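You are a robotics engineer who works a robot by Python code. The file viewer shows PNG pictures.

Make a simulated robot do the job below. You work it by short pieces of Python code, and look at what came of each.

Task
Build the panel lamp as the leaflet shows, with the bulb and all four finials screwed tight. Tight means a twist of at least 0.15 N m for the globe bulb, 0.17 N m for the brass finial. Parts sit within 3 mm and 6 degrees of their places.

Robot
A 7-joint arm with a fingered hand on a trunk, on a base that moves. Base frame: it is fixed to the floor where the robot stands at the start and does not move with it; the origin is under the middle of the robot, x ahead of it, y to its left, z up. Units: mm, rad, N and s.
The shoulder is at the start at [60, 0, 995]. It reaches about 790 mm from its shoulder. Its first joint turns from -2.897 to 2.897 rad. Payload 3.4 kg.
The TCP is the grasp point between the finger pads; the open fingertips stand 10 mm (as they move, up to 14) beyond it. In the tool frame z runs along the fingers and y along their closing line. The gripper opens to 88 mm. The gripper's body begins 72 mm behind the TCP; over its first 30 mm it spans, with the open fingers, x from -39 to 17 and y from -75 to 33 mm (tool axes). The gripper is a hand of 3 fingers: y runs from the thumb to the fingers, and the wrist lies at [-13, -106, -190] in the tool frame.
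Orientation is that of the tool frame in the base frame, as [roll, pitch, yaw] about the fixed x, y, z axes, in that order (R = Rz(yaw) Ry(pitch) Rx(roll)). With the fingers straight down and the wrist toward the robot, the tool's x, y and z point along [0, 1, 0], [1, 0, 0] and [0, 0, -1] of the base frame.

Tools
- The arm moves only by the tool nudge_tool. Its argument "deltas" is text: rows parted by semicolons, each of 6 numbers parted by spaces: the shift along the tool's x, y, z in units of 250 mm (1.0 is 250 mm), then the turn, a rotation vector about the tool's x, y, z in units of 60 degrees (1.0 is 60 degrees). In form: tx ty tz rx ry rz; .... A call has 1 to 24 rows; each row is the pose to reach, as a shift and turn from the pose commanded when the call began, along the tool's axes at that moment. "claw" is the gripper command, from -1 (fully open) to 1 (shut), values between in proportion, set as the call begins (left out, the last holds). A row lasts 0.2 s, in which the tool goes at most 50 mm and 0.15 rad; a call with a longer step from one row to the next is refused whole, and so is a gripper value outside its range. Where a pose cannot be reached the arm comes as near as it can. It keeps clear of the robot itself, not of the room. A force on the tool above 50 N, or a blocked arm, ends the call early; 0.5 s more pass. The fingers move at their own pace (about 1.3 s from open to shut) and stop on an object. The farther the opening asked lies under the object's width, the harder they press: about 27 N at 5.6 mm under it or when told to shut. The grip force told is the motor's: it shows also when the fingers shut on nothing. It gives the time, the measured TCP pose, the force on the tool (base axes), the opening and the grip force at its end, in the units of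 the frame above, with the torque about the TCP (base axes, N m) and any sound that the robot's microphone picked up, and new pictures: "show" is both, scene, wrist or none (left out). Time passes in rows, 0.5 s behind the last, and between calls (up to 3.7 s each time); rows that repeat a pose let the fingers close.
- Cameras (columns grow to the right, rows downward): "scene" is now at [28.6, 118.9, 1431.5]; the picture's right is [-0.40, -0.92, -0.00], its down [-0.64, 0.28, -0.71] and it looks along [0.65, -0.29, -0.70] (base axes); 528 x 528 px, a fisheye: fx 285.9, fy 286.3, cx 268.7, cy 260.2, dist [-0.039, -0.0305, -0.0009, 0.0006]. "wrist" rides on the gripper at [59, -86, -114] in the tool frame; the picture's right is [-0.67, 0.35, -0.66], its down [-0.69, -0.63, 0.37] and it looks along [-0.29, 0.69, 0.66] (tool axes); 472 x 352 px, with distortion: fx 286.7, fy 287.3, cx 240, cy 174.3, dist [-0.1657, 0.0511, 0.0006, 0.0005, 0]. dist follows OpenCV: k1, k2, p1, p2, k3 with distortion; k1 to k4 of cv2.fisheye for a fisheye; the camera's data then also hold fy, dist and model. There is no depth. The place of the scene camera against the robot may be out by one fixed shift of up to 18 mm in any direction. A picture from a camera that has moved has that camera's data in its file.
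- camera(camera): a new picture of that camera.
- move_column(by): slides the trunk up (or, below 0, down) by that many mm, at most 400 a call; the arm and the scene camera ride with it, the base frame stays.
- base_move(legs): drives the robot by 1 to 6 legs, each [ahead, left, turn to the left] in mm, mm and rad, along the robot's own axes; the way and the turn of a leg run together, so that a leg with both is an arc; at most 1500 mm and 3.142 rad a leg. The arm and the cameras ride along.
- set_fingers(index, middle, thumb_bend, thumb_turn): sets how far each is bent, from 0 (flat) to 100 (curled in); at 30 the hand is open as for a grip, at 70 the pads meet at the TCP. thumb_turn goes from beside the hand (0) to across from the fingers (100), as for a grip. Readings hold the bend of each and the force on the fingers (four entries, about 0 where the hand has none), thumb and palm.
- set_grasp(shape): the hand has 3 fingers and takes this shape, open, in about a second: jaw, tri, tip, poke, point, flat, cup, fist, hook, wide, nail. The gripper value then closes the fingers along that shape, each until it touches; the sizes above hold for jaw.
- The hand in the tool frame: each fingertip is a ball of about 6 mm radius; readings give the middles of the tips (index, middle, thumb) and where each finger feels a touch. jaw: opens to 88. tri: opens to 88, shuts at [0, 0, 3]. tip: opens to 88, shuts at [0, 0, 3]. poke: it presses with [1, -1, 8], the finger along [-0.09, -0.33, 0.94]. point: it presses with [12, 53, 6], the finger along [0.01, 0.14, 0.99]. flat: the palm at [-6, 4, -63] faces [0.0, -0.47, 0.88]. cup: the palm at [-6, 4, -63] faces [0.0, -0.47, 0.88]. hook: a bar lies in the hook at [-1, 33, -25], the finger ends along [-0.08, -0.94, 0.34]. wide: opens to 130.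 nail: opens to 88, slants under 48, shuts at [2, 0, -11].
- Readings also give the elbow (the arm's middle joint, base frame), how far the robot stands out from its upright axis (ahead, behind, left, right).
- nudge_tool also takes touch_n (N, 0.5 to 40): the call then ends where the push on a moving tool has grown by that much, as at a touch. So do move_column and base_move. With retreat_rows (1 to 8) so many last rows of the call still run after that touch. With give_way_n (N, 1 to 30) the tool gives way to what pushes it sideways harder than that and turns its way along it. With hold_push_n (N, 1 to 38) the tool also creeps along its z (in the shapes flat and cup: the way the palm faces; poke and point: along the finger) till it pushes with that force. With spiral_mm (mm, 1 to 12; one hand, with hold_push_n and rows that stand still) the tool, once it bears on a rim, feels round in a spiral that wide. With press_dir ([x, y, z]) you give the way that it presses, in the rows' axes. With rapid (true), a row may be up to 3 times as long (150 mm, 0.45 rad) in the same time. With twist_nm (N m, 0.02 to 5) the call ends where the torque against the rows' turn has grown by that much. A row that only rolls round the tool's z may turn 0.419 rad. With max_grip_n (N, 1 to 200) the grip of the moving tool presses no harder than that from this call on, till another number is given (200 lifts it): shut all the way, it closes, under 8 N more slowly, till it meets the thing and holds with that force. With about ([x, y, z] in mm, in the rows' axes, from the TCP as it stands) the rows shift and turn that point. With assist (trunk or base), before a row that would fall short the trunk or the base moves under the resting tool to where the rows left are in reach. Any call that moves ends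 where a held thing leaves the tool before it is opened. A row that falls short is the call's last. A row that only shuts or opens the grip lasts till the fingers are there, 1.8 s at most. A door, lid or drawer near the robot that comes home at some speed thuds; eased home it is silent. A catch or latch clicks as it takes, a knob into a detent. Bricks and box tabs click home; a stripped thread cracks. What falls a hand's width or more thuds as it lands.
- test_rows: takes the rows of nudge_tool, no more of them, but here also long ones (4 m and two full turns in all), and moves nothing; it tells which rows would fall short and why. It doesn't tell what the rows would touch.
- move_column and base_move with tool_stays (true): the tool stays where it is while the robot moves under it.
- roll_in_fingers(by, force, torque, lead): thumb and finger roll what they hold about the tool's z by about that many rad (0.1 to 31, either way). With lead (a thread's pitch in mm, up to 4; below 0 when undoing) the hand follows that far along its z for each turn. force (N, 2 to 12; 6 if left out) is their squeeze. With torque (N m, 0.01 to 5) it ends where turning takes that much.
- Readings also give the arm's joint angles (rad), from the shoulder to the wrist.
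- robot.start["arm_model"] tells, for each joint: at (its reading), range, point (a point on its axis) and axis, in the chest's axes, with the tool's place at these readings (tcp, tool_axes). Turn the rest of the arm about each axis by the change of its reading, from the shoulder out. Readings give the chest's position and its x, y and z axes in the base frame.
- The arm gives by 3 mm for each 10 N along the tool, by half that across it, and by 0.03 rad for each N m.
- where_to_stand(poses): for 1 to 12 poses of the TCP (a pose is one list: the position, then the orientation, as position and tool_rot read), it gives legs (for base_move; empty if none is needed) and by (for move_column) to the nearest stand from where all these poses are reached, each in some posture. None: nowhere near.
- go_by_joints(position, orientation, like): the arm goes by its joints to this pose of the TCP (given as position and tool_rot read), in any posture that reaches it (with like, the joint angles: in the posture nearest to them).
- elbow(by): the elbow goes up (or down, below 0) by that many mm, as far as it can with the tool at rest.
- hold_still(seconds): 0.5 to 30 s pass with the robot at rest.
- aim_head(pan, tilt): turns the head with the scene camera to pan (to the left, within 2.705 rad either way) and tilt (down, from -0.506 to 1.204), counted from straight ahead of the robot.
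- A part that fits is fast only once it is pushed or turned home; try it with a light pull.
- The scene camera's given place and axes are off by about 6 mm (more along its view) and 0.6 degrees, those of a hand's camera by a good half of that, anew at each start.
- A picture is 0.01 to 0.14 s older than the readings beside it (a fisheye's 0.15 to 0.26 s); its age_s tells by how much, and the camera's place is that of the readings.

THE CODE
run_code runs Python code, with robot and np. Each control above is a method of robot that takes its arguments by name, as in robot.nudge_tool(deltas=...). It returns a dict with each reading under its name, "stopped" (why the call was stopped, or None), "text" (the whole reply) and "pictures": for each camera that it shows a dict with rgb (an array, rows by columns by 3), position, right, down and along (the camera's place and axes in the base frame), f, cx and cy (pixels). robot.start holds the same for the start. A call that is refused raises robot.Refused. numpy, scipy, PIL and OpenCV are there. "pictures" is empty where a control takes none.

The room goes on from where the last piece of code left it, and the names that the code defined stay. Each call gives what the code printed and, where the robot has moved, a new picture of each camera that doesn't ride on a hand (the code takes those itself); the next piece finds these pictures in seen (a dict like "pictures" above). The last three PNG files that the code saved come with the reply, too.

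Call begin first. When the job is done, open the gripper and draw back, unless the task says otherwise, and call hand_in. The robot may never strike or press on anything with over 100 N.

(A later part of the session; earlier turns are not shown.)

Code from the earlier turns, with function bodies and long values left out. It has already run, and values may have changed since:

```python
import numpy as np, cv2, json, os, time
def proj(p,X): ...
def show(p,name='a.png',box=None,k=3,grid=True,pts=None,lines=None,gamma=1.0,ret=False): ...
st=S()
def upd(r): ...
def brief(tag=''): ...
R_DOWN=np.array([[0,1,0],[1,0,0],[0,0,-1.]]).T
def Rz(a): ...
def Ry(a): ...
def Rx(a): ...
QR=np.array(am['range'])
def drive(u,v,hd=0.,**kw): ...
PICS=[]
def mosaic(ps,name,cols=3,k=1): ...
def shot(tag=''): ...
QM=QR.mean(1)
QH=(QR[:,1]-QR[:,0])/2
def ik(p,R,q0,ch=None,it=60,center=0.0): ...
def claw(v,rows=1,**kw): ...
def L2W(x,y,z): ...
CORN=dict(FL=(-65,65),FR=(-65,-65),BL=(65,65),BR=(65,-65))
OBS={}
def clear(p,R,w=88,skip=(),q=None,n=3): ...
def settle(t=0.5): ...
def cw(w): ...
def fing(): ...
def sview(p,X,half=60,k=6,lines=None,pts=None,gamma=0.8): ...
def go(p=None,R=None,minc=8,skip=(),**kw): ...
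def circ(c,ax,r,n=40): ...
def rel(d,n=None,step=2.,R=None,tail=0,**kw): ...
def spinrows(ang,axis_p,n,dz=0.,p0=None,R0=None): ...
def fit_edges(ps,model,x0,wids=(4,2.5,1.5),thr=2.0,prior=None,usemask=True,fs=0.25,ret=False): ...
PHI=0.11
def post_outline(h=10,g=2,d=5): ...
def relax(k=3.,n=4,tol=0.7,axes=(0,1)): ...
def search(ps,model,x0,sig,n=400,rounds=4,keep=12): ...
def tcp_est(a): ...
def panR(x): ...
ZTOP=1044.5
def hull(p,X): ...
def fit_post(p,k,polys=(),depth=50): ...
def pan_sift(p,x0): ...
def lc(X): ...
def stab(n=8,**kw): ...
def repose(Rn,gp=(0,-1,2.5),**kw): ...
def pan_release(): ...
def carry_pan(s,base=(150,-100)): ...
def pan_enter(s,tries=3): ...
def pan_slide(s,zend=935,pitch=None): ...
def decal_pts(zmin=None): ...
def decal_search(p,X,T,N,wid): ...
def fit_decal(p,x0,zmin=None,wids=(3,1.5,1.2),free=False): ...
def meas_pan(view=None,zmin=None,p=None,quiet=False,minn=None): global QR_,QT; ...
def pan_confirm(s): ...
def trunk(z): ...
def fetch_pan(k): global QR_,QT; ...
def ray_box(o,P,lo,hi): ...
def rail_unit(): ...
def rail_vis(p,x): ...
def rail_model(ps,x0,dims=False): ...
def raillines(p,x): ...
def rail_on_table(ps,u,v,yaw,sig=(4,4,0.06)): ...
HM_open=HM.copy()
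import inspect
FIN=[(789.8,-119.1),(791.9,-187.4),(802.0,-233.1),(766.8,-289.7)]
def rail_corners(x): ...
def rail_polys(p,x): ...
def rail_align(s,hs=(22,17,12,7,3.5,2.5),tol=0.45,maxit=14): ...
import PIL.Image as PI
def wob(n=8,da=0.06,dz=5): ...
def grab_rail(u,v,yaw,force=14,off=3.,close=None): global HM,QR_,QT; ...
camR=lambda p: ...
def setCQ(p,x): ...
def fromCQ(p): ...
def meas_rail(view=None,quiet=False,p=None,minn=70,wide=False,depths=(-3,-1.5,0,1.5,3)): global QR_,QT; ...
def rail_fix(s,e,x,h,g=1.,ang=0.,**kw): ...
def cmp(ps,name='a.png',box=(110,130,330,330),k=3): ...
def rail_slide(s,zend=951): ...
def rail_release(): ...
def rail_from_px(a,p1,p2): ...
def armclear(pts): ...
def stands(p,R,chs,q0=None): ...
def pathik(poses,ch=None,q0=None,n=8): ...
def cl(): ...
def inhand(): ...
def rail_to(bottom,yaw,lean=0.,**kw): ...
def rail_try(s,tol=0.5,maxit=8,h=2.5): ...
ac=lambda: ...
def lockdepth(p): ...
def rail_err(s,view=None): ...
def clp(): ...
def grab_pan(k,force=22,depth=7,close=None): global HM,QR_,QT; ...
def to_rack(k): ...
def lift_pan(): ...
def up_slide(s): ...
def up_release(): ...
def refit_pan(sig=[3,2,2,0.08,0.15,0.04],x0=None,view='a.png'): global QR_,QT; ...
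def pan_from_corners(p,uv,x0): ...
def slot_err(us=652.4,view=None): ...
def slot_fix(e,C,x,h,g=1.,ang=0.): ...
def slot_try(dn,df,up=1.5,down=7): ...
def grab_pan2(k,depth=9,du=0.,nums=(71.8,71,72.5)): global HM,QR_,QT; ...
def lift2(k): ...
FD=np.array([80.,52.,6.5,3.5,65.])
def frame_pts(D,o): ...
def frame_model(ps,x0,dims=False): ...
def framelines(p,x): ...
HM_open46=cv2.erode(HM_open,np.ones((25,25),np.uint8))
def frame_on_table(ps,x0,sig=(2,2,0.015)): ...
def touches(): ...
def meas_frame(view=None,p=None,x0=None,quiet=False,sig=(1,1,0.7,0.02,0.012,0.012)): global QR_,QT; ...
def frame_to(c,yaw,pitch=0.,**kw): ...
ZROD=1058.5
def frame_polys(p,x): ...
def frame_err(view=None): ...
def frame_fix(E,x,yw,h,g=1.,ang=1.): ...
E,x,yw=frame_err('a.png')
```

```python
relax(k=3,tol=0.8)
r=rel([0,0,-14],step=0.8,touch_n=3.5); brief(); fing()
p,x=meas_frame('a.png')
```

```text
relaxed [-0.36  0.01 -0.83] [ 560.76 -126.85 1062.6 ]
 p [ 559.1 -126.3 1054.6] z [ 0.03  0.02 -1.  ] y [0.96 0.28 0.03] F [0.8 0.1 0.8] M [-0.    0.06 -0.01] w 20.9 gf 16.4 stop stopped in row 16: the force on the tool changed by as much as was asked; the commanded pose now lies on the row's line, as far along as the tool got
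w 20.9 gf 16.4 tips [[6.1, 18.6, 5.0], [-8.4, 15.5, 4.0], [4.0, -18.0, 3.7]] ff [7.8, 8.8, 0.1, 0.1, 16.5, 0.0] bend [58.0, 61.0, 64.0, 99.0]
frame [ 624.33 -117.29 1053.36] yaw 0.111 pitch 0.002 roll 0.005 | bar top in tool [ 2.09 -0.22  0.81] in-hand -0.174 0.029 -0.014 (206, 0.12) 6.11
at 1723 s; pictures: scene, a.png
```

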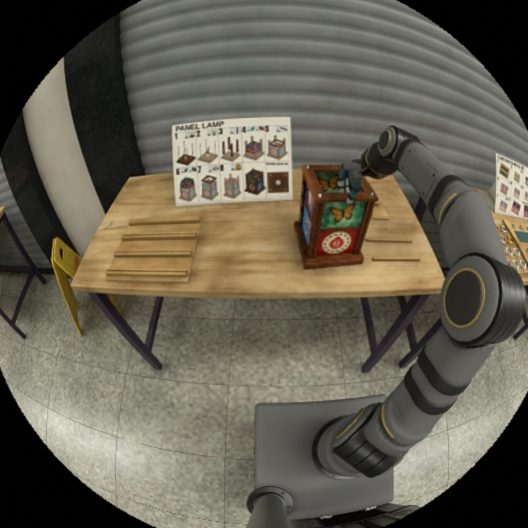

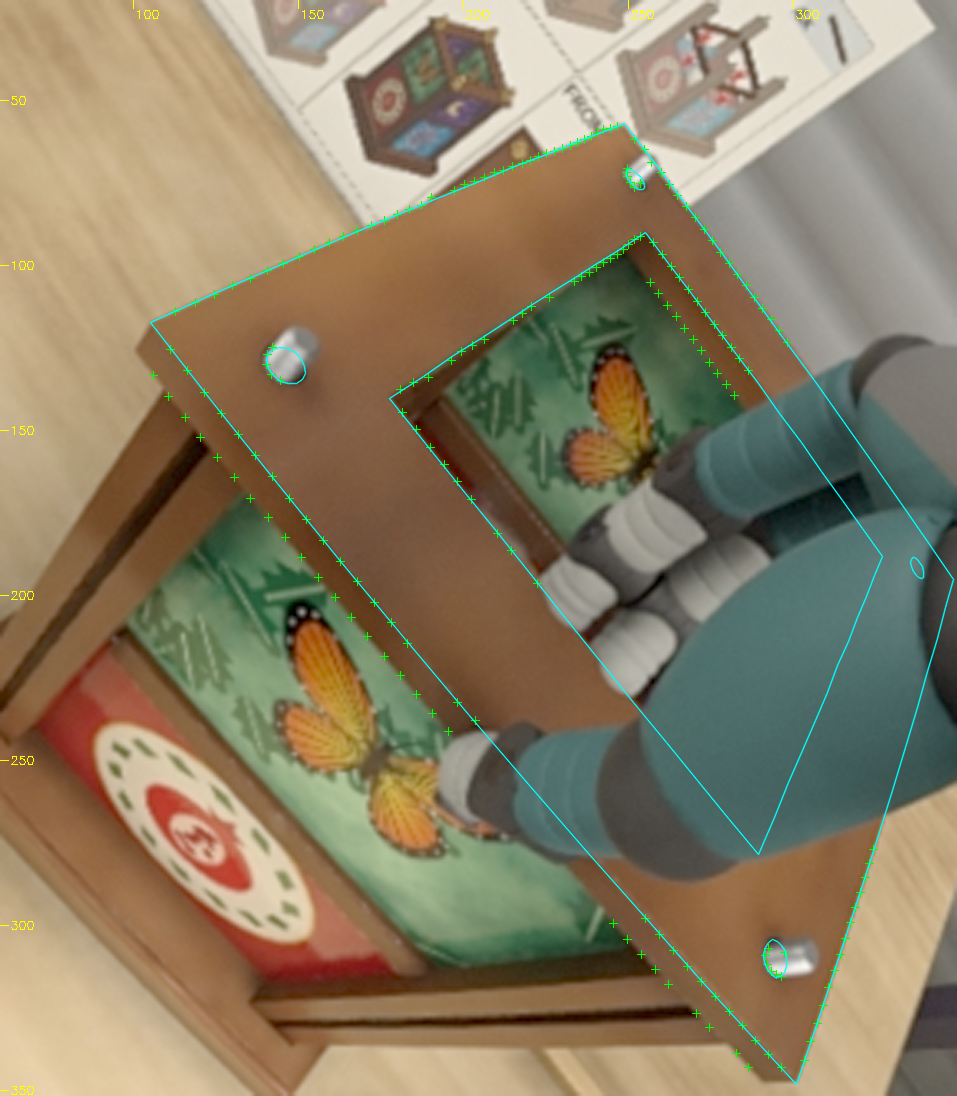

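```python
upd(robot.set_fingers(index=53,middle=53,thumb_bend=53)); fing(); brief()
r=rel([0,0,30],step=4,touch_n=3); brief(); HM=HM_open46; settle()
xl=np.r_[L2W(0,0,1052.3),PHI,0,0]; p,x=meas_frame('b.png',x0=xl)
upd(robot.set_grasp(shape='jaw')); claw(cw(28),rows=4); HM=HM_open
OBS['frameF']=(L2W(-66,-66,1048),L2W(-66,66,1048),15); OBS['frameB']=(L2W(66,-66,1048),L2W(66,66,1048),15); OBS['frameL']=(L2W(-66,66,1048),L2W(66,66,1048),15); OBS['frameR']=(L2W(-66,-66,1048),L2W(66,-66,1048),15)
go([560,-200,1130],R_DOWN,quiet=True); drive(180,-300); go([760,-330,1100],quiet=True); go([760,-340,900],quiet=True); settle(); A1=shot('fin')
go([735,-345,860],quiet=True); settle(); A2=shot('fin'); print(st.q)
mosaic([A1,A2],'a.png',cols=2,k=1.6)
```

```text
w 36.1 gf 0.1 tips [[5.2, 25.3, 2.4], [-8.8, 24.7, 2.6], [-0.6, -25.8, 2.3]] ff [0.1, 0.0, 0.1, 0.0, 0.0, 0.0] bend [53.0, 53.0, 52.0, 100.0]
 p [ 559.3 -126.6 1054.4] z [ 0.03  0.02 -1.  ] y [0.96 0.28 0.03] F [ 0.9 -0.1 -0.1] M [-0.01  0.02  0.01] w 36.1 gf 0.1 stop None
 p [ 559.9 -127.4 1084.6] z [ 0.03  0.02 -1.  ] y [0.96 0.28 0.03] F [-0.9  0.5  0.4] M [-0.01  0.02  0.01] w 35.5 gf 0.0 stop None
frame [ 623.91 -117.74 1053.56] yaw 0.123 pitch 0.005 roll 0.010 | bar top in tool [ 1.55 -1.72 30.19] in-hand -0.163 0.033 -0.009 (199, 0.19) 5.90
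base [ 174.98 -297.42    0.  ] None
[ 0.55  0.47  0.46  1.84 -0.35  0.26  0.13]
at 1738 s; pictures: scene, b.png, a.png
```

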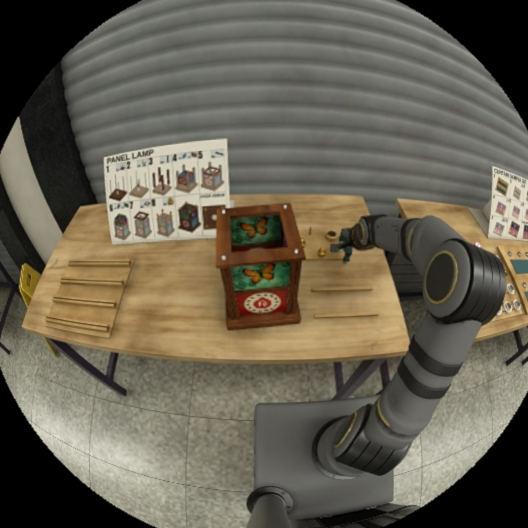

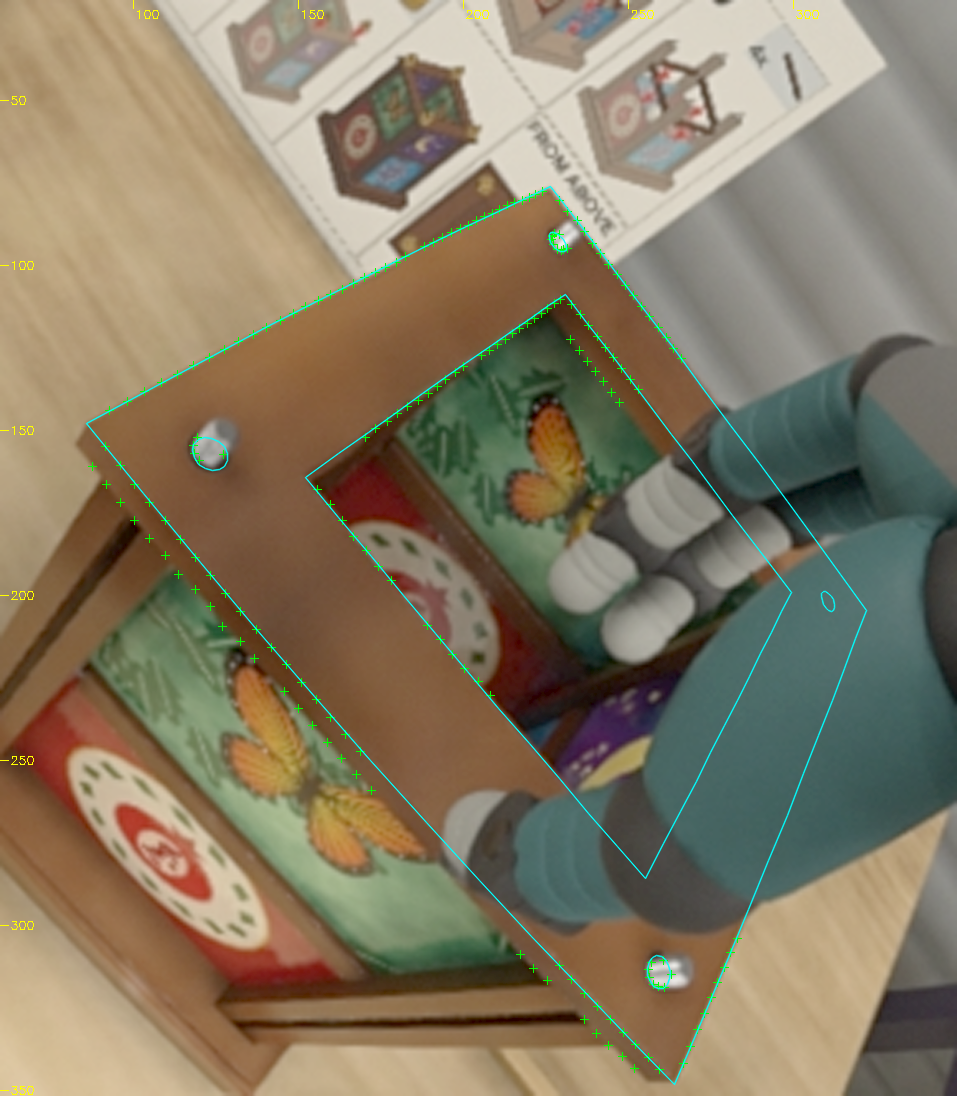

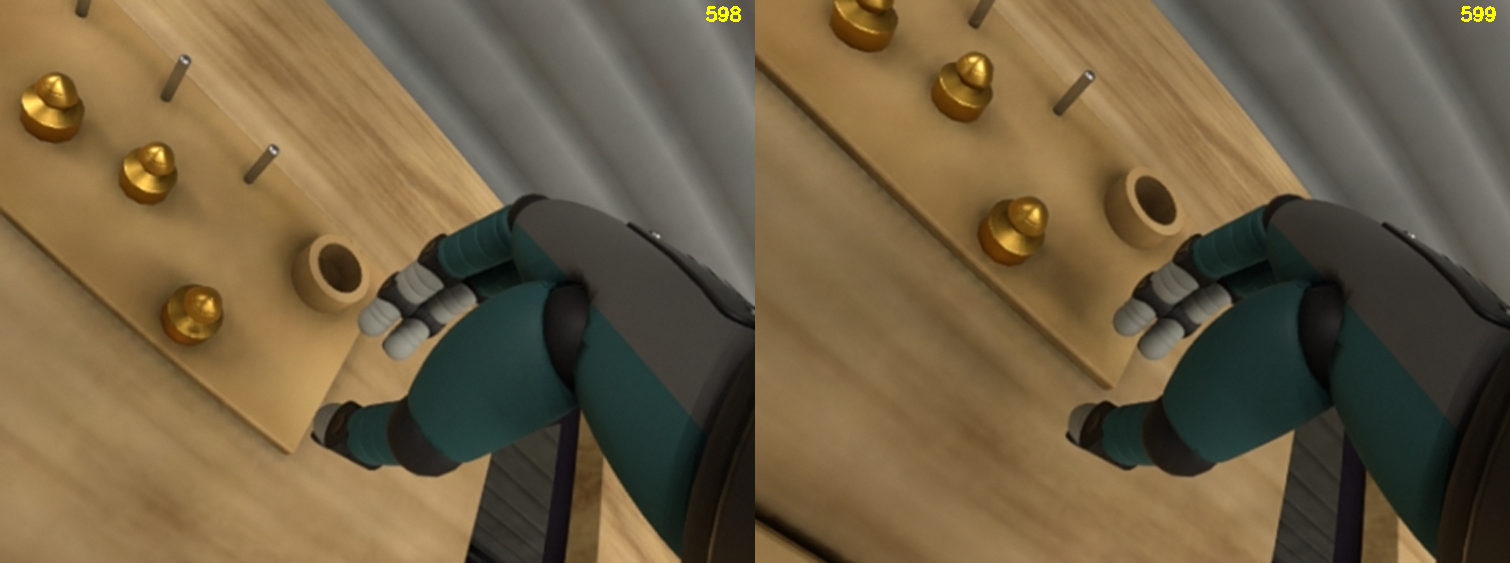

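```python
ZTRAY=824.5
def fin_lines(p,c,ax=(0,0,1),prof=((0,11),(10,11),(14,5),(20,6.5))):
    ax=np.array(ax,float); return [proj(p,circ(np.array(c)+ax*z,ax,r)) for z,r in prof]
old=[q for q in PICS if q['tag']=='rail held'][0]
c=np.r_[FIN[3],ZTRAY]
ims=[sview(q,c+[0,0,12],half=34,k=9,gamma=0.7) for q in (old,A2)]+[sview(q,c+[0,0,12],half=34,k=9,gamma=0.7,lines=fin_lines(q,c)) for q in (old,A2)]
h=min(i.shape[0] for i in ims); w=min(i.shape[1] for i in ims); ims=[i[:h,:w] for i in ims]
PI.fromarray(np.concatenate([np.concatenate(ims[:2],1),np.concatenate(ims[2:],1)],0)).save('a.png')
```

```text
at 1738 s; pictures: a.png
```

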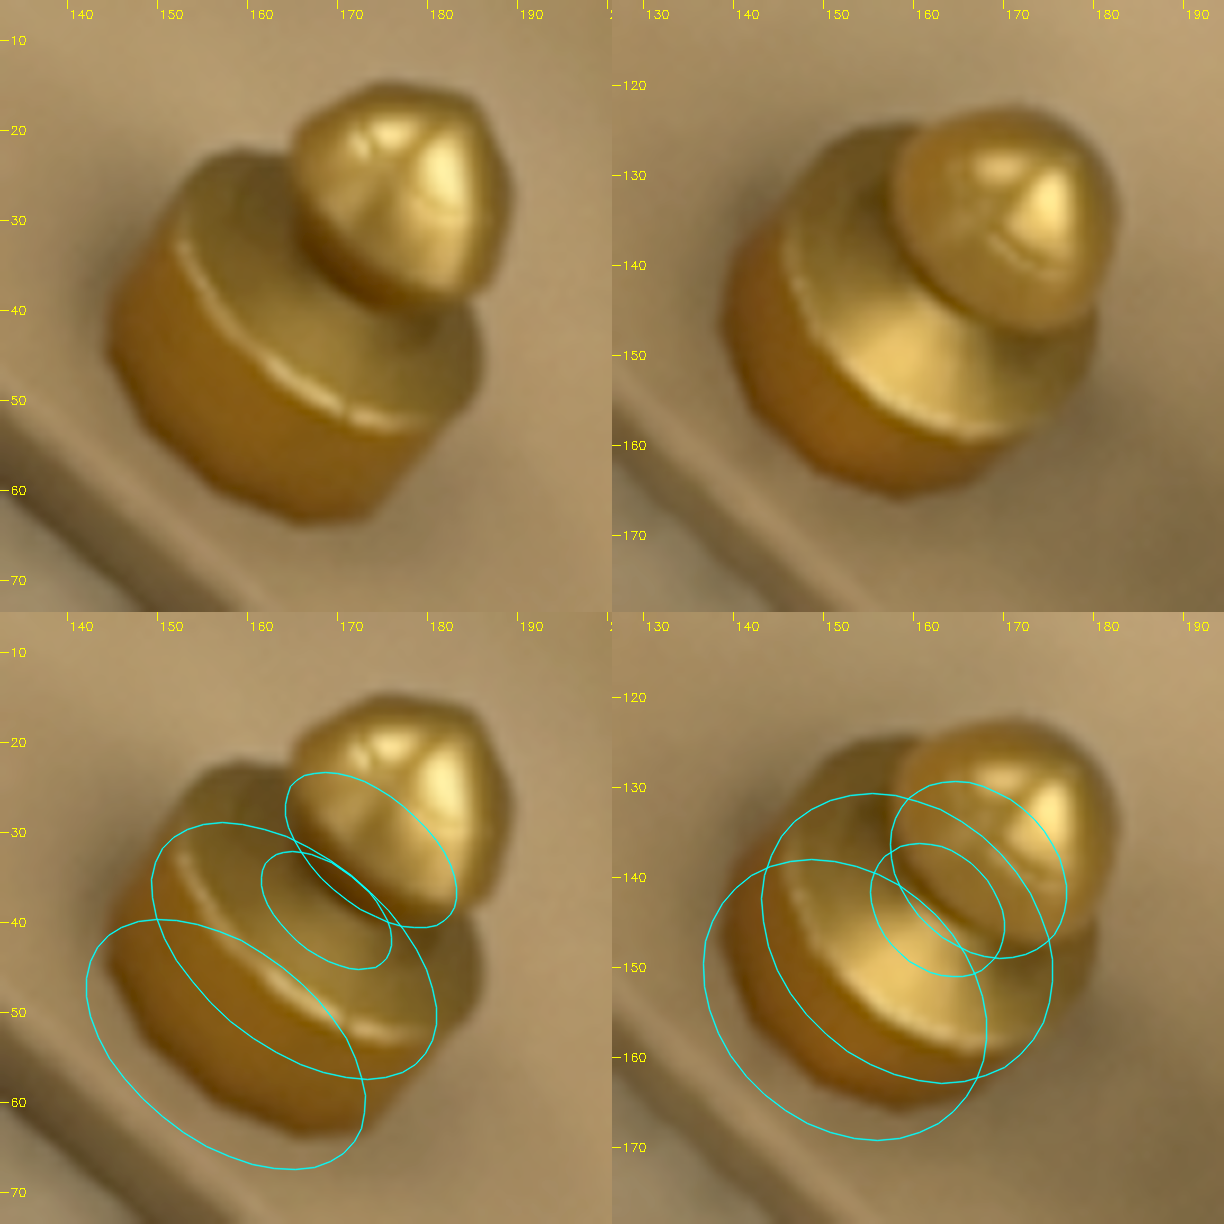

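```python
NP=np.array([11.8,10.,7.3,21.5])  # foot radius, foot height, knob radius, knob centre height
def fin_pts(o,D,sel):
    # o: camera in the finial frame (origin at the bottom centre)
    r,h,rk,hk=D; az=np.arctan2(o[1],o[0]); X=[];T=[]
    def arc(z,rr,th): X.append(np.c_[rr*np.cos(th),rr*np.sin(th),0*th+z]); T.append(np.c_[-np.sin(th),np.cos(th),0*th])
    arc(0,r,az+np.linspace(-1.35,1.35,26)); arc(h,r,az+np.r_[np.linspace(1.7,2.3,6),-np.linspace(1.7,2.3,6)])
    for sg in(-1,1):
        th=az+sg*np.arccos(min(0.99,12/np.hypot(o[0],o[1]))); zz=np.linspace(0.15,0.85,6)*h; X.append(np.c_[0*zz+r*np.cos(th),0*zz+r*np.sin(th),zz]); T.append(np.tile([0,0,1.],(6,1)))
    d=o-[0,0,21.5]; d/=np.linalg.norm(d); e1=np.cross([0,0,1.],d); e1/=np.linalg.norm(e1); e2=np.cross(d,e1); th=np.r_[np.linspace(-0.1,0.9,8),np.pi-np.linspace(-0.1,0.9,8)]
    X.append([0,0,hk]+rk*(np.cos(th)[:,None]*e1+np.sin(th)[:,None]*e2)); T.append(-np.sin(th)[:,None]*e1+np.cos(th)[:,None]*e2)
    return np.concatenate(X),np.concatenate(T)
def m_fin(x,p,D=None):
    c=np.array(x[:3]); R=Ry(x[3])@Rx(x[4]) if len(x)>3 else np.eye(3); X,T=fin_pts(R.T@(p['position']-c),NP if D is None else D,None); return X@R.T+c,T@R.T
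ps=[old,A1,A2]; HM=HM_open
y=np.r_[769.5,-290,NP]
for q in ps:
    y1,s_=search([q],lambda y,p:m_fin([y[0],y[1],ZTRAY],p),[769.5,-290],[2,2],n=200)
    y,info,E=fit_edges([q],lambda y,p:m_fin([y[0],y[1],ZTRAY],p,y[2:]),np.r_[y1,NP],wids=(2,1.5,1.2),ret=True); print(y,info)
ims=[]
for q in (old,A2):
    y1,s_=search([q],lambda y,p:m_fin([y[0],y[1],ZTRAY],p),[769.5,-290],[2,2],n=200)
    y,info,E=fit_edges([q],lambda y,p:m_fin([y[0],y[1],ZTRAY],p,y[2:]),np.r_[y1,NP],wids=(2,1.5,1.2),ret=True); c=np.r_[y[:2],ZTRAY]
    ims.append(sview(q,c+[0,0,12],half=34,k=9,gamma=0.7,lines=fin_lines(q,c,prof=((0,y[2]),(y[3],y[2]),(y[5],y[4]),(28,0.3),(32,0.3))),pts=E[0][1][E[0][3]]))
h=min(i.shape[0] for i in ims); PI.fromarray(np.concatenate([i[:h] for i in ims],1)).save('a.png')
```

```text
[ 772.47 -289.08   11.93   11.44    7.86   19.32] (66, 0.11)
[ 769.07 -289.88   12.05   10.36    8.28   17.1 ] (59, 0.12)
[ 771.12 -289.21   11.9    11.34    7.77   18.86] (64, 0.1)
at 1738 s; pictures: a.png
```

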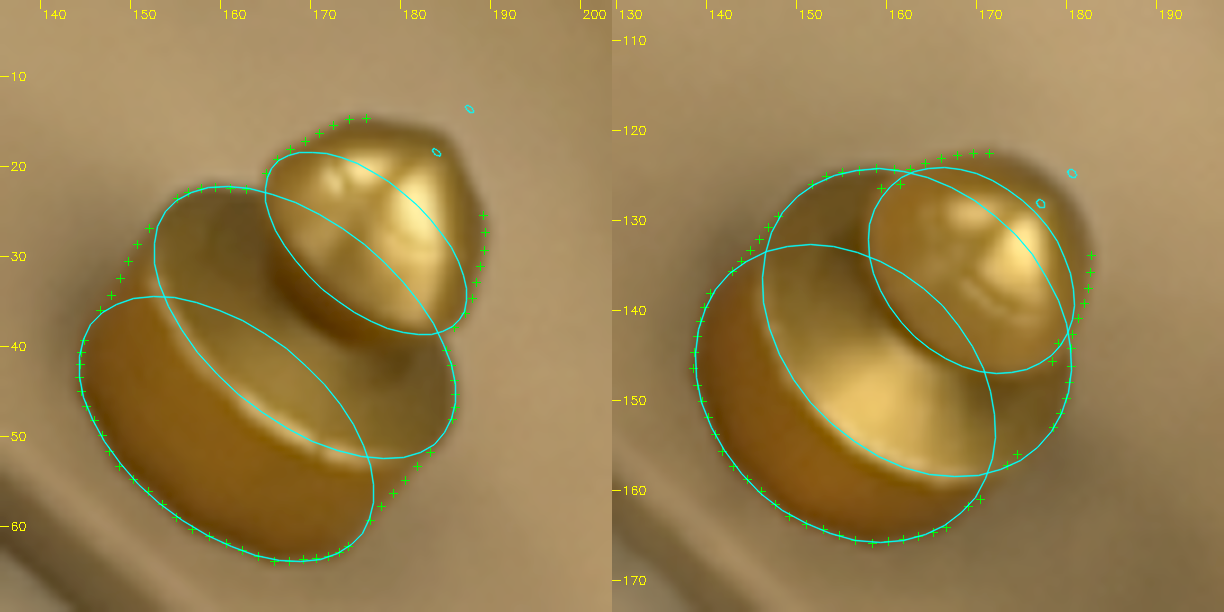

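```python
NP[:]=[11.6,11,7.6,18.5]
y,info=fit_edges(ps,lambda y,p:m_fin(y[:3],p,y[3:]),np.r_[767.2,-289.7,828.4,NP],wids=(2,1.5,1.2)); print(y,info)
NP[:]=y[3:]; ZTRAY=y[2]
def fin_on_tray(ps,u,v,sig=2):
    m=lambda y,p:m_fin([y[0],y[1],ZTRAY],p); y,s_=search(ps,m,[u,v],[sig,sig],n=150); y,info=fit_edges(ps,m,y,wids=(2,1.2)); return np.r_[y,ZTRAY],info
for i in (1,2,3): print(i,fin_on_tray([A1],*FIN[i]))
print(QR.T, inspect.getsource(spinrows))
```

```text
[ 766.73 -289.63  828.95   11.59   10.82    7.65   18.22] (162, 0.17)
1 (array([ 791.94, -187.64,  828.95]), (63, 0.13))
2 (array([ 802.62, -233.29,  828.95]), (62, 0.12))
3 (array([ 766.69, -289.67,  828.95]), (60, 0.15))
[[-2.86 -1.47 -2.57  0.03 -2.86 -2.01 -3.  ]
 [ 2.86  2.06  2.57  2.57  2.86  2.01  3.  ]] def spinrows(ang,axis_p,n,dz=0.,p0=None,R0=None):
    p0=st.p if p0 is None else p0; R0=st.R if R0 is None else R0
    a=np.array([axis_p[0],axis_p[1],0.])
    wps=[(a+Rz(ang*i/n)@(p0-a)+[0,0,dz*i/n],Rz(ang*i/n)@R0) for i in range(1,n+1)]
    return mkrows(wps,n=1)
at 1738 s; pictures: none, as the robot has not moved
```

```python
for i in range(4): 
    OBS['fin%d'%i]=(np.r_[FIN[i],835.],np.r_[FIN[i],846.],12)
OBS['collar']=(np.r_[835,-329,832.],np.r_[835,-329,836.],20)
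for i,v in enumerate((-84,-144,-204,-264)): OBS['pin%d'%i]=(np.r_[850,v,830.],np.r_[850,v,852.],4)
for nm,(a_,b_) in {'B':((65,-65),(65,65)),'R':((-65,-65),(65,-65)),'L':((-65,65),(65,65)),'F':((-65,-65),(-65,65))}.items():
    for z in (870,910,950,990,1020): OBS['wall%s%d'%(nm,z)]=(L2W(*a_,z),L2W(*b_,z),10)
OBS['baseB']=(L2W(75,-75,836),L2W(75,75,836),18); OBS['baseR']=(L2W(-75,-75,836),L2W(75,-75,836),18)
def yawrange(P,ch,q0=np.array([0.3,0.2,0.3,1.7,0,1.0,0])):
    q0,e,pts=ik(P,R_DOWN,q0,ch=ch,center=0.02); out=[]
    if e>2e-3: return None
    for sg in(1,-1):
        q=q0.copy(); y=0; m6=9
        while abs(y)<3.3:
            qn,e,pts=ik(P,Rz(y+sg*0.1)@R_DOWN,q,ch=ch,it=25)
            if e>2e-3 or np.min(QH-np.abs(qn-QM))<0.08 or np.abs(qn-q).max()>0.35: break
            q=qn; y+=sg*0.1; m6=min(m6,abs(q[5]))
        out.append((round(y,1),q.round(2)))
    return out
P=L2W(-65,65,1066)
for ch in ((100,-60,1110),(130,-60,1110),(160,-60,1110),(60,-60,1110),(130,40,1110),(130,-160,1110)):
    print(ch,yawrange(P,ch))
```

```text
(100, -60, 1110) [(2.7, array([ 0.16,  0.65,  0.15,  1.17,  0.17,  1.92, -2.7 ])), (-2.4, array([ 0.3 ,  0.63,  0.7 ,  1.35, -0.61,  1.92,  2.8 ]))]
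(130, -60, 1110) [(2.8, array([ 0.02,  0.52, -0.05,  1.36,  0.2 ,  1.88, -2.86])), (-2.7, array([ 2.22, -0.88,  1.85,  1.43,  0.36,  1.9 ,  2.29]))]
(160, -60, 1110) [(2.7, array([-0.12,  0.4 , -0.25,  1.55,  0.29,  1.82, -2.86])), (-2.7, array([ 2.06, -1.  ,  1.6 ,  1.59,  0.47,  1.9 ,  2.13]))]
(60, -60, 1110) [(2.4, array([ 0.32,  0.82,  0.41,  0.93,  0.15,  1.91, -2.34])), (-2.3, array([-0.02,  0.69,  0.26,  1.12, -0.52,  1.89,  2.54]))]
(130, 40, 1110) [(2.6, array([ 0.36,  0.58,  0.08,  1.27,  0.12,  1.92, -2.87])), (-2.6, array([ 0.74,  0.62,  0.94,  1.48, -0.7 ,  1.92,  2.84]))]
(130, -160, 1110) [(3.1, array([-0.23,  0.58, -0.  ,  1.27,  0.17,  1.91, -2.87])), (-2.1, array([ 0.17,  0.62,  0.89,  1.46, -0.66,  1.92,  2.86]))]
at 1738 s; pictures: none, as the robot has not moved
```

```python
def clf():
    upd(robot.set_fingers(index=58,middle=58,thumb_bend=58))
    upd(robot.set_fingers(index=66,middle=65.5,thumb_bend=66))
def grab_fin(i,yaw):
    global HM
    u,v=FIN[i]; R=Rz(yaw)@R_DOWN; P=lambda z:np.array([u,v,z])+R@[1.5,0.5,0]
    go(P(885),R,quiet=True); settle(); HM=HM_open46; a=shot('fin'); x,info=fin_on_tray([a],u,v); print(x,info)
    if info[0]<25 or info[1]>0.35 or np.hypot(x[0]-u,x[1]-v)>3:
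        show(a,'a.png',k=2,lines=fin_lines(a,x,prof=((0,NP[0]),(NP[1],NP[0])))); raise RuntimeError('finial not where expected')
    u,v=x[:2]; rel(P(846)-tcp_est(a),step=6,tail=1,touch_n=3); r=rel([0,0,-11],step=0.7,touch_n=2.5); brief()
    if not r.get('stopped') or st.p[2]>841.5: raise RuntimeError('no tray')
    rel([0,0,1.3],tail=1,max_grip_n=40); clf(); fing(); touches(); brief(); HM=HM_open
    del OBS['fin%d'%i]; a=shot('fin held'); return a,x
claw(cw(40),rows=4); FIN[3]=(766.7,-289.7); FIN[2]=(802.6,-233.3); FIN[1]=(791.9,-187.6)
go([740,-330,900],quiet=True); trunk(950)
print(clear(np.r_[FIN[3],839],R_DOWN,40,skip=['fin3']),pathik([(np.r_[FIN[3],839],R_DOWN)]))
a,x=grab_fin(3,0.)
show(a,'a.png',box=(170,170,300,300),k=7,gamma=0.7,lines=fin_lines(a,x,prof=((0,NP[0]),(NP[1],NP[0]),(NP[3],NP[2]))))
```

```text
[(14, 'collar', 4), (21, 'wallR990', 29), (22, 'lampR', 29)] (array([ 0.36,  0.49,  0.44,  1.69, -0.5 ,  0.38,  0.36]), np.float64(0.0), (61, 'frameR'), 432)
[ 766.99 -290.18  828.95] (36, 0.12)
 p [ 768.  -288.4  838.1] z [-0. -0. -1.] y [ 1.  0. -0.] F [-0.3 -1.1  1.4] M [-0.02 -0.01  0.  ] w 41.1 gf 0.1 stop stopped in row 16: the force on the tool changed by as much as was asked; the commanded pose now lies on the row's line, as far along as the tool got
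w 11.6 gf 13.8 tips [[6.8, 10.6, 4.3], [-10.5, 11.6, 4.0], [2.1, -14.6, 4.2]] ff [5.8, 7.6, 0.0, 0.1, 13.3, 0.0] bend [64.0, 64.0, 66.0, 100.0]
['touch: [[3.8, 8.2, 4.1], [-10.3, 8.7, 4.1], [1.0, -12.4, 3.4]]']
 p [ 767.9 -288.8  839.2] z [-0. -0. -1.] y [ 1.  0. -0.] F [-0.2  1.2  1.6] M [ 0.   -0.01  0.  ] w 11.6 gf 13.8 stop None
at 1751 s; pictures: scene, a.png
```

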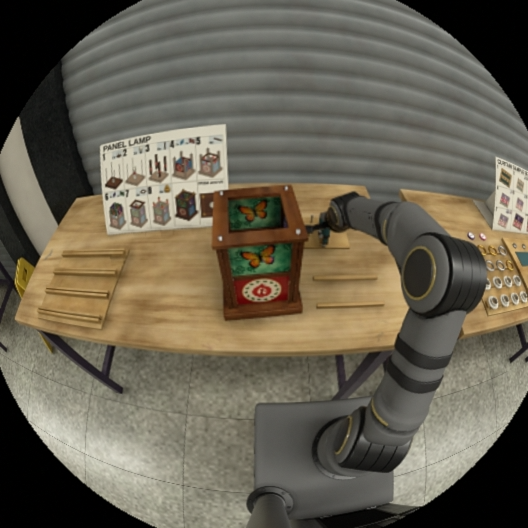

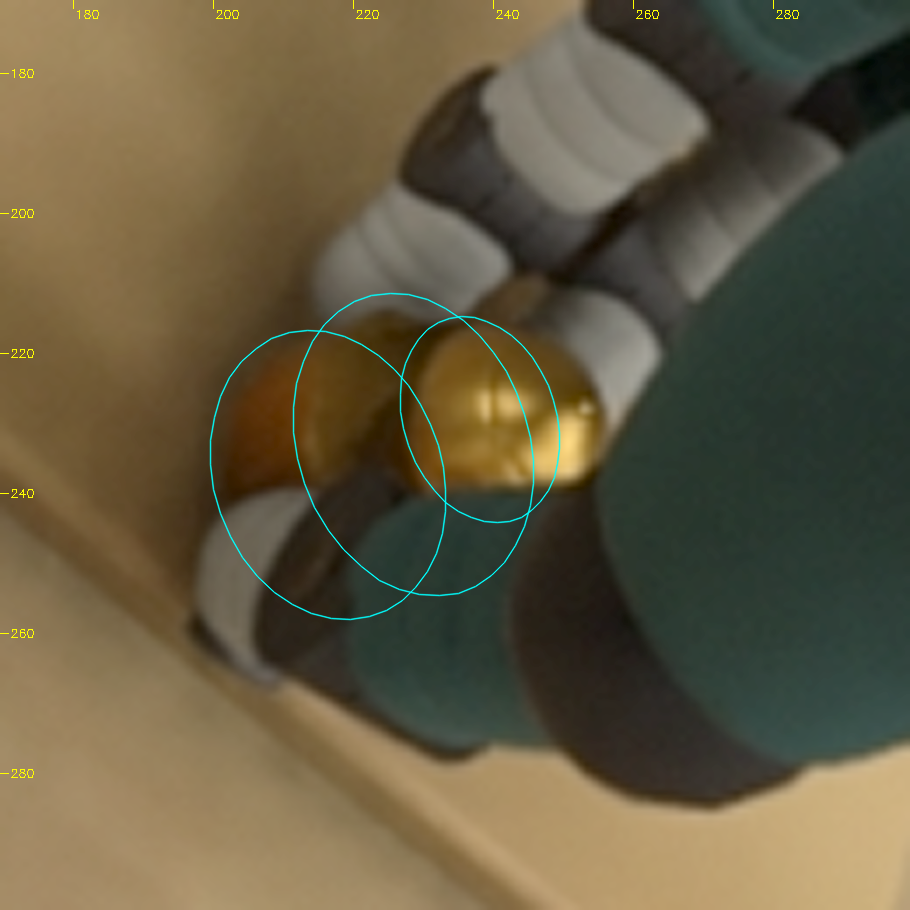

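```python
def tipcentre():
    T=np.array(st.r['fingertips']); A=2*(T[1:,:2]-T[0,:2]); b=(T[1:,:2]**2).sum(1)-(T[0,:2]**2).sum(); c=np.linalg.solve(A,b); return c,np.linalg.norm(T[0,:2]-c)
NQ=[None]   # finial bottom centre in the camera frame
def fin_held_pts(p,c,R):
    r,h,rk,hk=NP; o=R.T@(p['position']-c); az=np.arctan2(o[1],o[0]); X=[];T=[]
    def arc(z,rr,th): X.append(np.c_[rr*np.cos(th),rr*np.sin(th),0*th+z]); T.append(np.c_[-np.sin(th),np.cos(th),0*th])
    arc(0,r,az+np.linspace(-1.4,1.4,40)); arc(h,r,az+np.linspace(-2.0,2.0,50))
    for sg in(-1,1):
        th=az+sg*np.arccos(12/np.hypot(o[0],o[1])); zz=np.linspace(0.15,0.85,8)*h; X.append(np.c_[0*zz+r*np.cos(th),0*zz+r*np.sin(th),zz]); T.append(np.tile([0,0,1.],(8,1)))
    d=o-[0,0,hk]; d/=np.linalg.norm(d); e1=np.cross([0,0,1.],d); e1/=np.linalg.norm(e1); e2=np.cross(d,e1); th=np.r_[np.linspace(-0.2,1.0,12),np.pi-np.linspace(-0.2,1.0,12)]
    X.append([0,0,hk]+rk*(np.cos(th)[:,None]*e1+np.sin(th)[:,None]*e2)); T.append(-np.sin(th)[:,None]*e1+np.cos(th)[:,None]*e2)
    X=np.concatenate(X);T=np.concatenate(T); uv=proj(p,X@R.T+c); ok=uv[:,1]<236-np.clip(4-np.abs(uv[:,0]-222)/3,0,4)
    return X[ok],T[ok]
def meas_fin(c0=None,view=None,p=None,quiet=False):
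    p=shot('fin held') if p is None else p; c0=p['position']+camR(p)@NQ[0] if c0 is None else np.array(c0,float); X,T=fin_held_pts(p,c0,np.eye(3))
    m=lambda y,p:(X+[y[0],y[1],c0[2]],T); y,s_=search([p],m,c0[:2],[1,1],n=150)
    y,info,E=fit_edges([p],m,y,wids=(1.6,1.2),usemask=False,ret=True,prior=[2,2],thr=1.2); c=np.r_[y,c0[2]]; NQ[0]=camR(p).T@(c-p['position'])
    if not quiet: print('finial',c,'in tool',p['tR'].T@(c-tcp_est(p)),info,'tips say',tipcentre())
    if view: show(p,view,box=(180,185,280,275),k=9,gamma=0.6,pts=E[0][1][E[0][3]],lines=fin_lines(p,c,prof=((0,NP[0]),(NP[1],NP[0]),(27.5,0.3))))
    return p,c
p,c=meas_fin(x,p=a,view='b.png')
rel([0,0,25],step=4); fing(); touches(); p,c=meas_fin(view='a.png')
```

```text
finial [ 766.85 -291.7   828.95] in tool [-2.42 -0.62 10.39] (57, 0.27) tips say (array([-2.53, -0.7 ]), np.float64(14.65352807178514))
w 11.4 gf 14.2 tips [[6.8, 10.6, 4.3], [-10.7, 11.4, 4.1], [1.3, -14.4, 2.7]] ff [5.7, 8.4, 0.0, 0.0, 13.9, 0.0] bend [64.0, 64.0, 66.0, 100.0]
['touch: [[4.5, 8.4, 4.1], [-9.8, 9.0, 3.9], [0.2, -12.1, 2.9]]']
finial [ 767.92 -291.79  853.81] in tool [-3.3  -0.28 10.34] (48, 0.18) tips say (array([-2.47, -0.46]), np.float64(14.437329363220043))
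at 1753 s; pictures: scene, b.png, a.png
```

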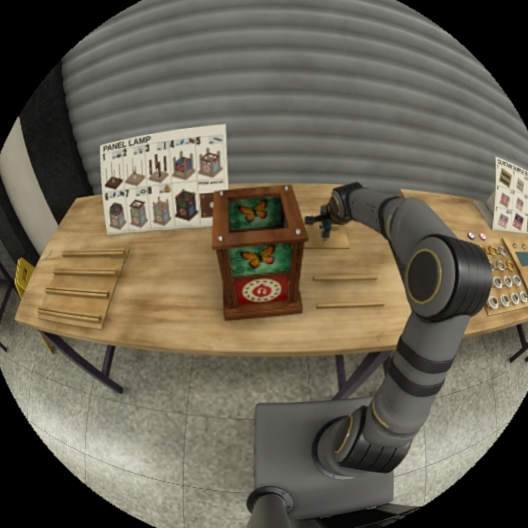

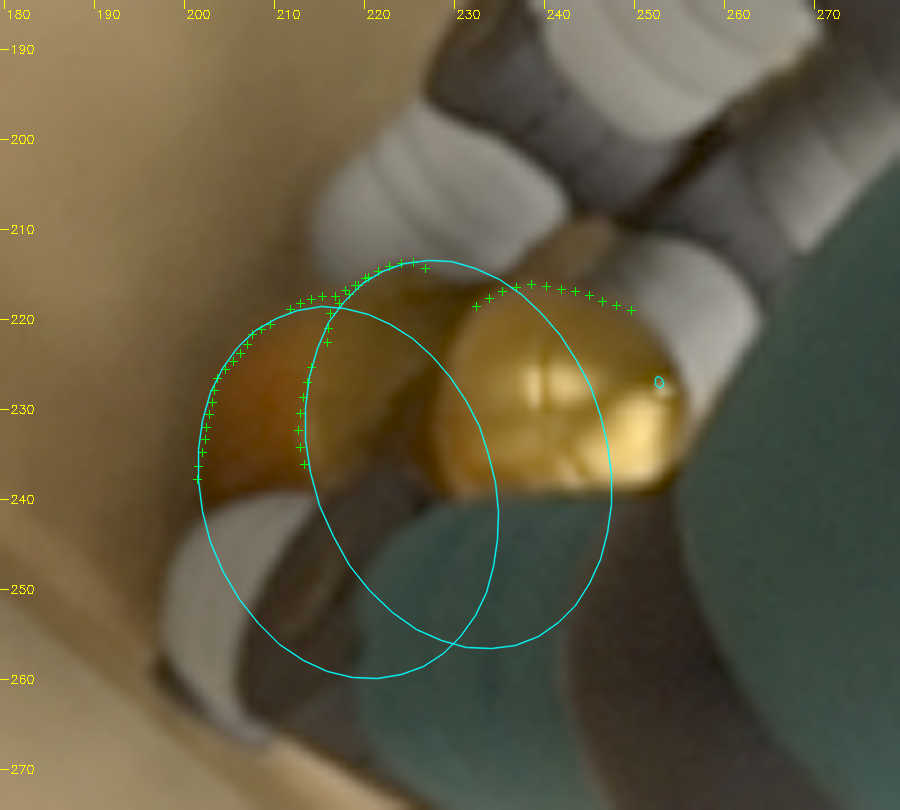

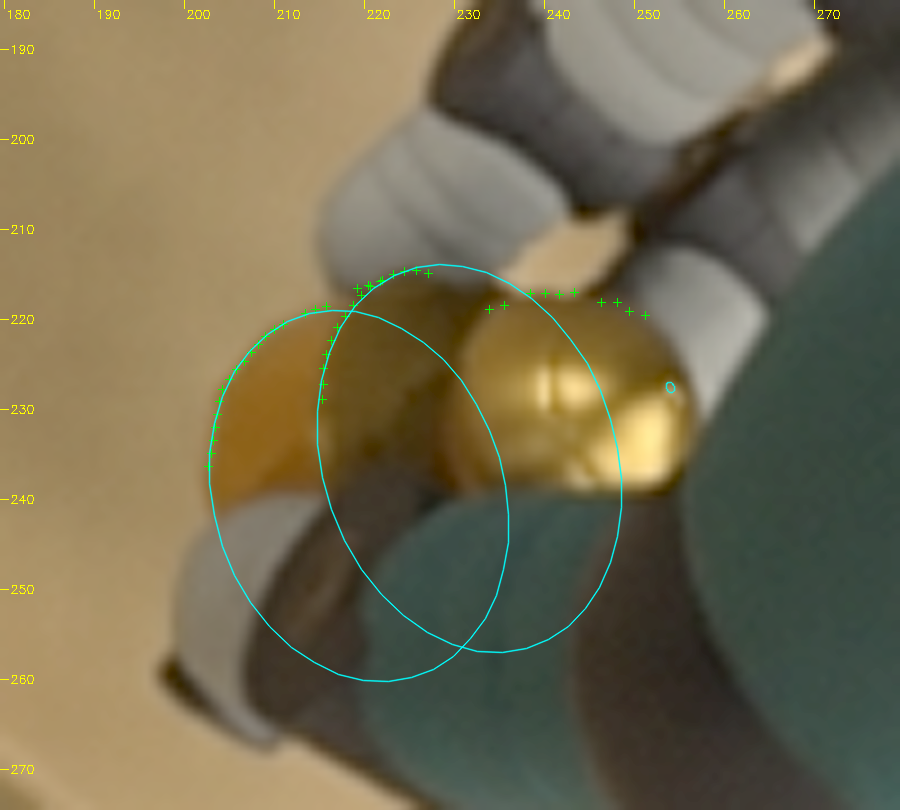

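```python
def fin_tool(p): return p['tR'].T@(p['position']+camR(p)@NQ[0]-tcp_est(p))
NT=fin_tool(p); print(NT)
go([760,-330,900],quiet=True); go([720,-330,1130],quiet=True); trunk(1110); go([600,-300,1135],quiet=True)
drive(140,-60); meas_fin(); fing()
K='FL'; rod=L2W(*CORN[K],0)
go(rod+[0,0,1120],R_DOWN,quiet=True); print(st.q)
def wind(y0,y1,z=None,astep=0.14):
    # turn about the vertical through the finial's axis in free air, in chunks
    n=int(np.ceil(abs(y1-y0)/1.3)); ax=st.p+st.R@[NT[0],NT[1],0]
    for i in range(1,n+1):
        R=Rz(y0+(y1-y0)*i/n)@R_DOWN; go(ax-R@[NT[0],NT[1],0],R,astep=astep,quiet=True,minc=-50)
wind(0,2.45); print(st.q)
R=Rz(2.45)@R_DOWN; go(rod+[0,0,1076]-R@NT,R,quiet=True,minc=2); settle(); p,c=meas_fin(); show(p,'a.png',k=2.5,gamma=0.7,lines=framelines(p,np.r_[L2W(0,0,1053),PHI,0,0])); print(st.q)
```

```text
[-3.3  -0.28 10.34]
base [138.54 -60.77   0.01] None
finial [ 564.12  -64.56 1125.35] in tool [-3.46 -0.54 10.54] (44, 0.22) tips say (array([-2.48, -0.63]), np.float64(14.57237713075474))
w 10.9 gf 13.5 tips [[6.8, 10.6, 4.3], [-10.7, 11.4, 4.1], [2.0, -14.5, 3.2]] ff [5.5, 8.1, 0.0, 0.0, 13.4, 0.0] bend [65.0, 64.0, 66.0, 100.0]
[ 0.68 -0.42  0.5   2.22  0.46  0.69 -0.43]
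[ 0.34  0.41  0.24  1.38  0.28  1.9  -2.51]
finial [ 553.5   -60.03 1077.24] in tool [-4.22 -0.64 10.41] (40, 0.22) tips say (array([-2.48, -0.63]), np.float64(14.57237713075474))
[ 0.33  0.43  0.24  1.45  0.26  1.81 -2.52]
at 1769 s; pictures: scene, a.png
```

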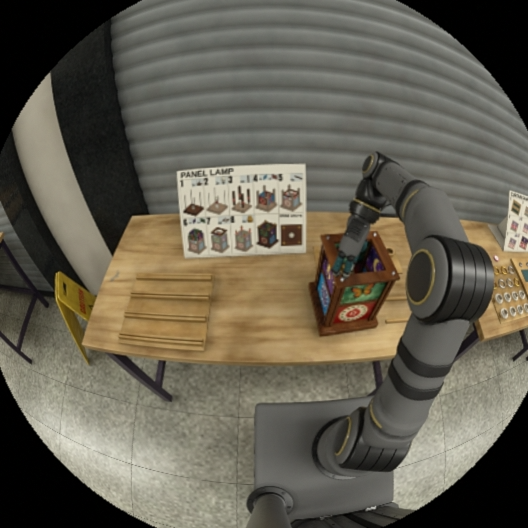

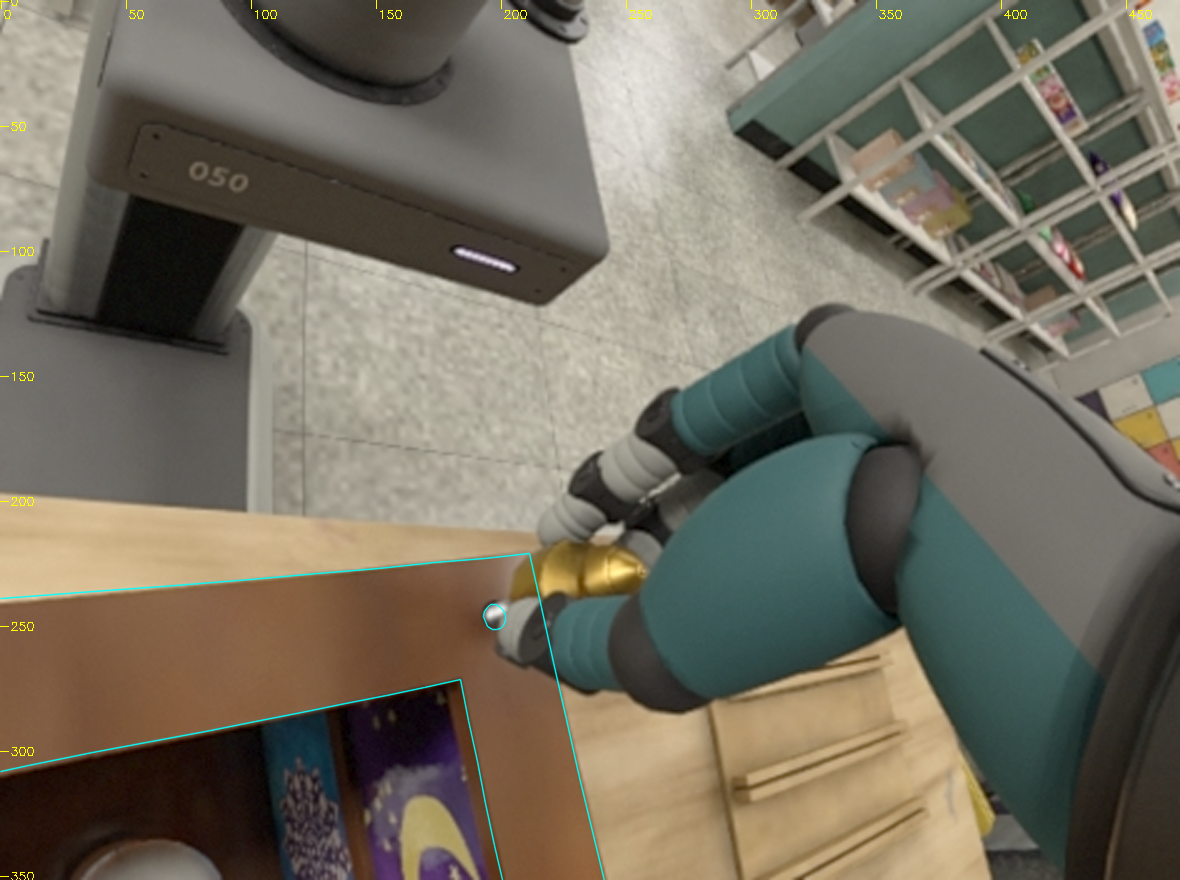

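```python
def rod_from_frame(p,K,view=None):
    x0=np.r_[L2W(0,0,1053),PHI,0,0]; m=frame_model([p],x0); cr=L2W(*CORN[K],1053); X0,_=m(x0,p); near=np.linalg.norm(X0-cr,axis=1); keep=(near>9)&(near<125)
    for k2 in CORN: keep&=np.linalg.norm(X0-L2W(*CORN[k2],1053),axis=1)>9
    def mod(y,p):
        c=np.r_[y[:3]]-Rz(y[3])@[*CORN[K],0]; X,T=m(np.r_[c,y[3],0,0],p); return X[keep],T[keep]
    y,info,E=fit_edges([p],mod,np.r_[cr,PHI],wids=(2.5,1.6,1.2),prior=[3,3,0.3,0.005],ret=True,thr=1.3)
    print('rod',K,y,'off',y[:3]-cr,info); return y[:3],E[0][1][E[0][3]]
rd,pts=rod_from_frame(p,K); print(c-rd)
show(p,'a.png',box=(150,195,270,285),k=9,gamma=0.6,pts=pts,lines=fin_lines(p,c,prof=((0,NP[0]),(NP[1],NP[0]),(27.5,0.3)))+fin_lines(p,rd,prof=((0,3),(5.5,3))))
```

```text
rod FL [ 551.96  -59.98 1053.46    0.12] off [-0.2  -0.15  0.46] (86, 0.08)
[ 1.55 -0.04 23.78]
at 1769 s; pictures: a.png
```

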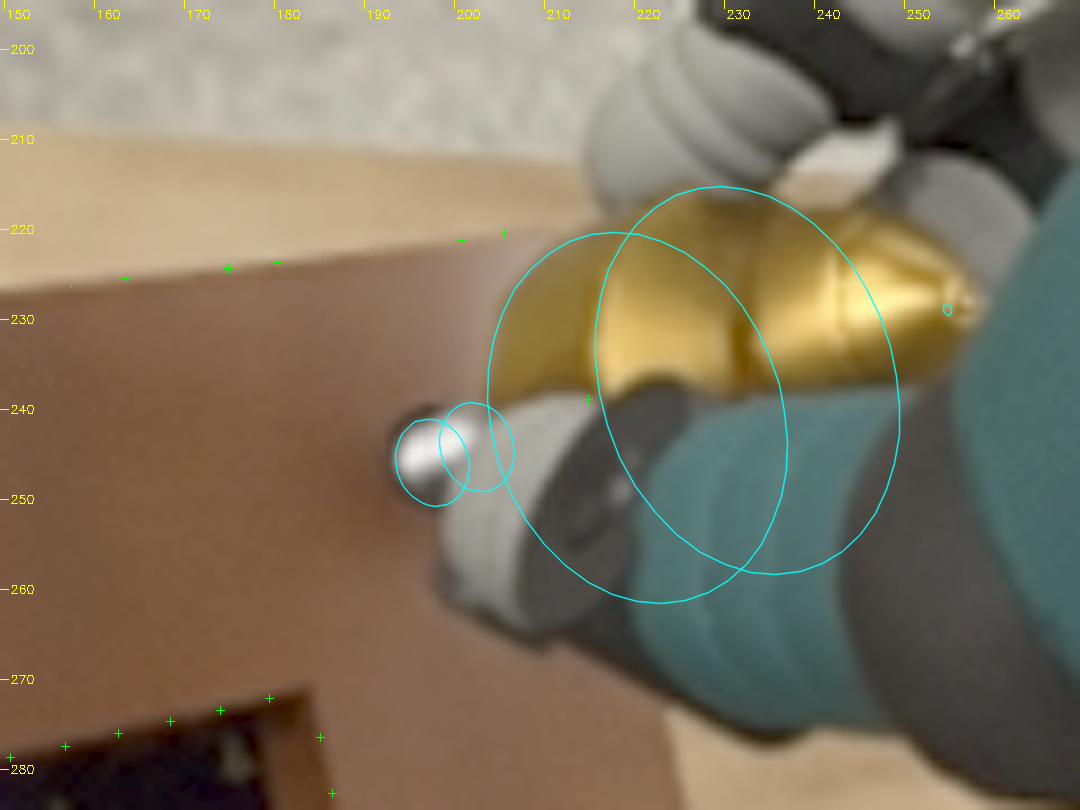

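```python
def fin_err(K,view=None):
    p,c=meas_fin(quiet=True); tc,_=tipcentre(); t=fin_tool(p); c2=c+p['tR']@np.r_[(tc-t[:2])*0.35,0]
    rd,pts=rod_from_frame(p,K); e=c2-rd; print('   in tool',t,'tips',tc,'err',e)
    if view: show(p,view,box=(150,195,270,285),k=8,gamma=0.6,pts=pts,lines=fin_lines(p,c,prof=((0,NP[0]),(NP[1],NP[0]),(27.5,0.3)))+fin_lines(p,rd,prof=((0,3),(5.5,3))))
    return e,rd
def fin_hover(K):
    e,rd=fin_err(K)
    for i,h in enumerate((13,8.5,8.5,8.5,8.5)):
        rel([-e[0]*(1 if i==0 else 0.8),-e[1]*(1 if i==0 else 0.8),h-e[2]],step=3,tail=2,touch_n=2.5); e,rd=fin_err(K)
        if i>=1 and np.hypot(e[0],e[1])<0.6: break
    return e,rd
e,rd=fin_hover(K); z0=st.p[2]-e[2]
r=rel([0,0,-8],step=0.5,touch_n=2.0); brief(); print('bottom above frame',st.p[2]-z0); fing(); e,rd=fin_err(K,'a.png')
```

```text
rod FL [ 551.96  -59.99 1053.47    0.12] off [-0.2  -0.16  0.47] (86, 0.08)
   in tool [-4.21 -0.41 10.41] tips [-2.48 -0.63] err [ 1.03 -0.41 23.78]
rod FL [ 551.38  -59.95 1052.92    0.12] off [-0.78 -0.12 -0.08] (86, 0.07)
   in tool [-4.15 -0.76 10.44] tips [-2.48 -0.63] err [-0.28 -0.13 12.89]
rod FL [ 551.81  -59.48 1052.95    0.12] off [-0.34  0.35 -0.05] (87, 0.08)
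   in tool [-3.49 -0.46 10.45] tips [-2.48 -0.63] err [-0.06 -0.68  8.15]
rod FL [ 552.58  -59.78 1053.33    0.12] off [0.42 0.05 0.33] (84, 0.07)
   in tool [-3.66 -0.52 10.49] tips [-2.48 -0.63] err [-0.27 -0.23  8.83]
 p [ 548.6  -62.5 1066.9] z [ 0.   -0.01 -1.  ] y [-0.77  0.64 -0.  ] F [-0.6 -1.5 -0.9] M [0.06 0.04 0.  ] w 10.8 gf 14.3 stop stopped in row 10: the force on the tool changed by as much as was asked; the commanded pose now lies on the row's line, as far along as the tool got
bottom above frame 2.134413637175612
w 10.8 gf 14.3 tips [[6.8, 10.6, 4.3], [-10.7, 11.4, 4.1], [2.0, -14.5, 3.2]] ff [5.7, 8.3, 0.0, 0.0, 14.3, 0.0] bend [65.0, 64.0, 67.0, 100.0]
rod FL [ 552.15  -59.9  1051.96    0.12] off [-0.   -0.07 -1.04] (82, 0.08)
   in tool [-3.76 -1.82 10.49] tips [-2.48 -0.63] err [ 0.21 -0.8   4.39]
at 1775 s; pictures: scene, a.png
```

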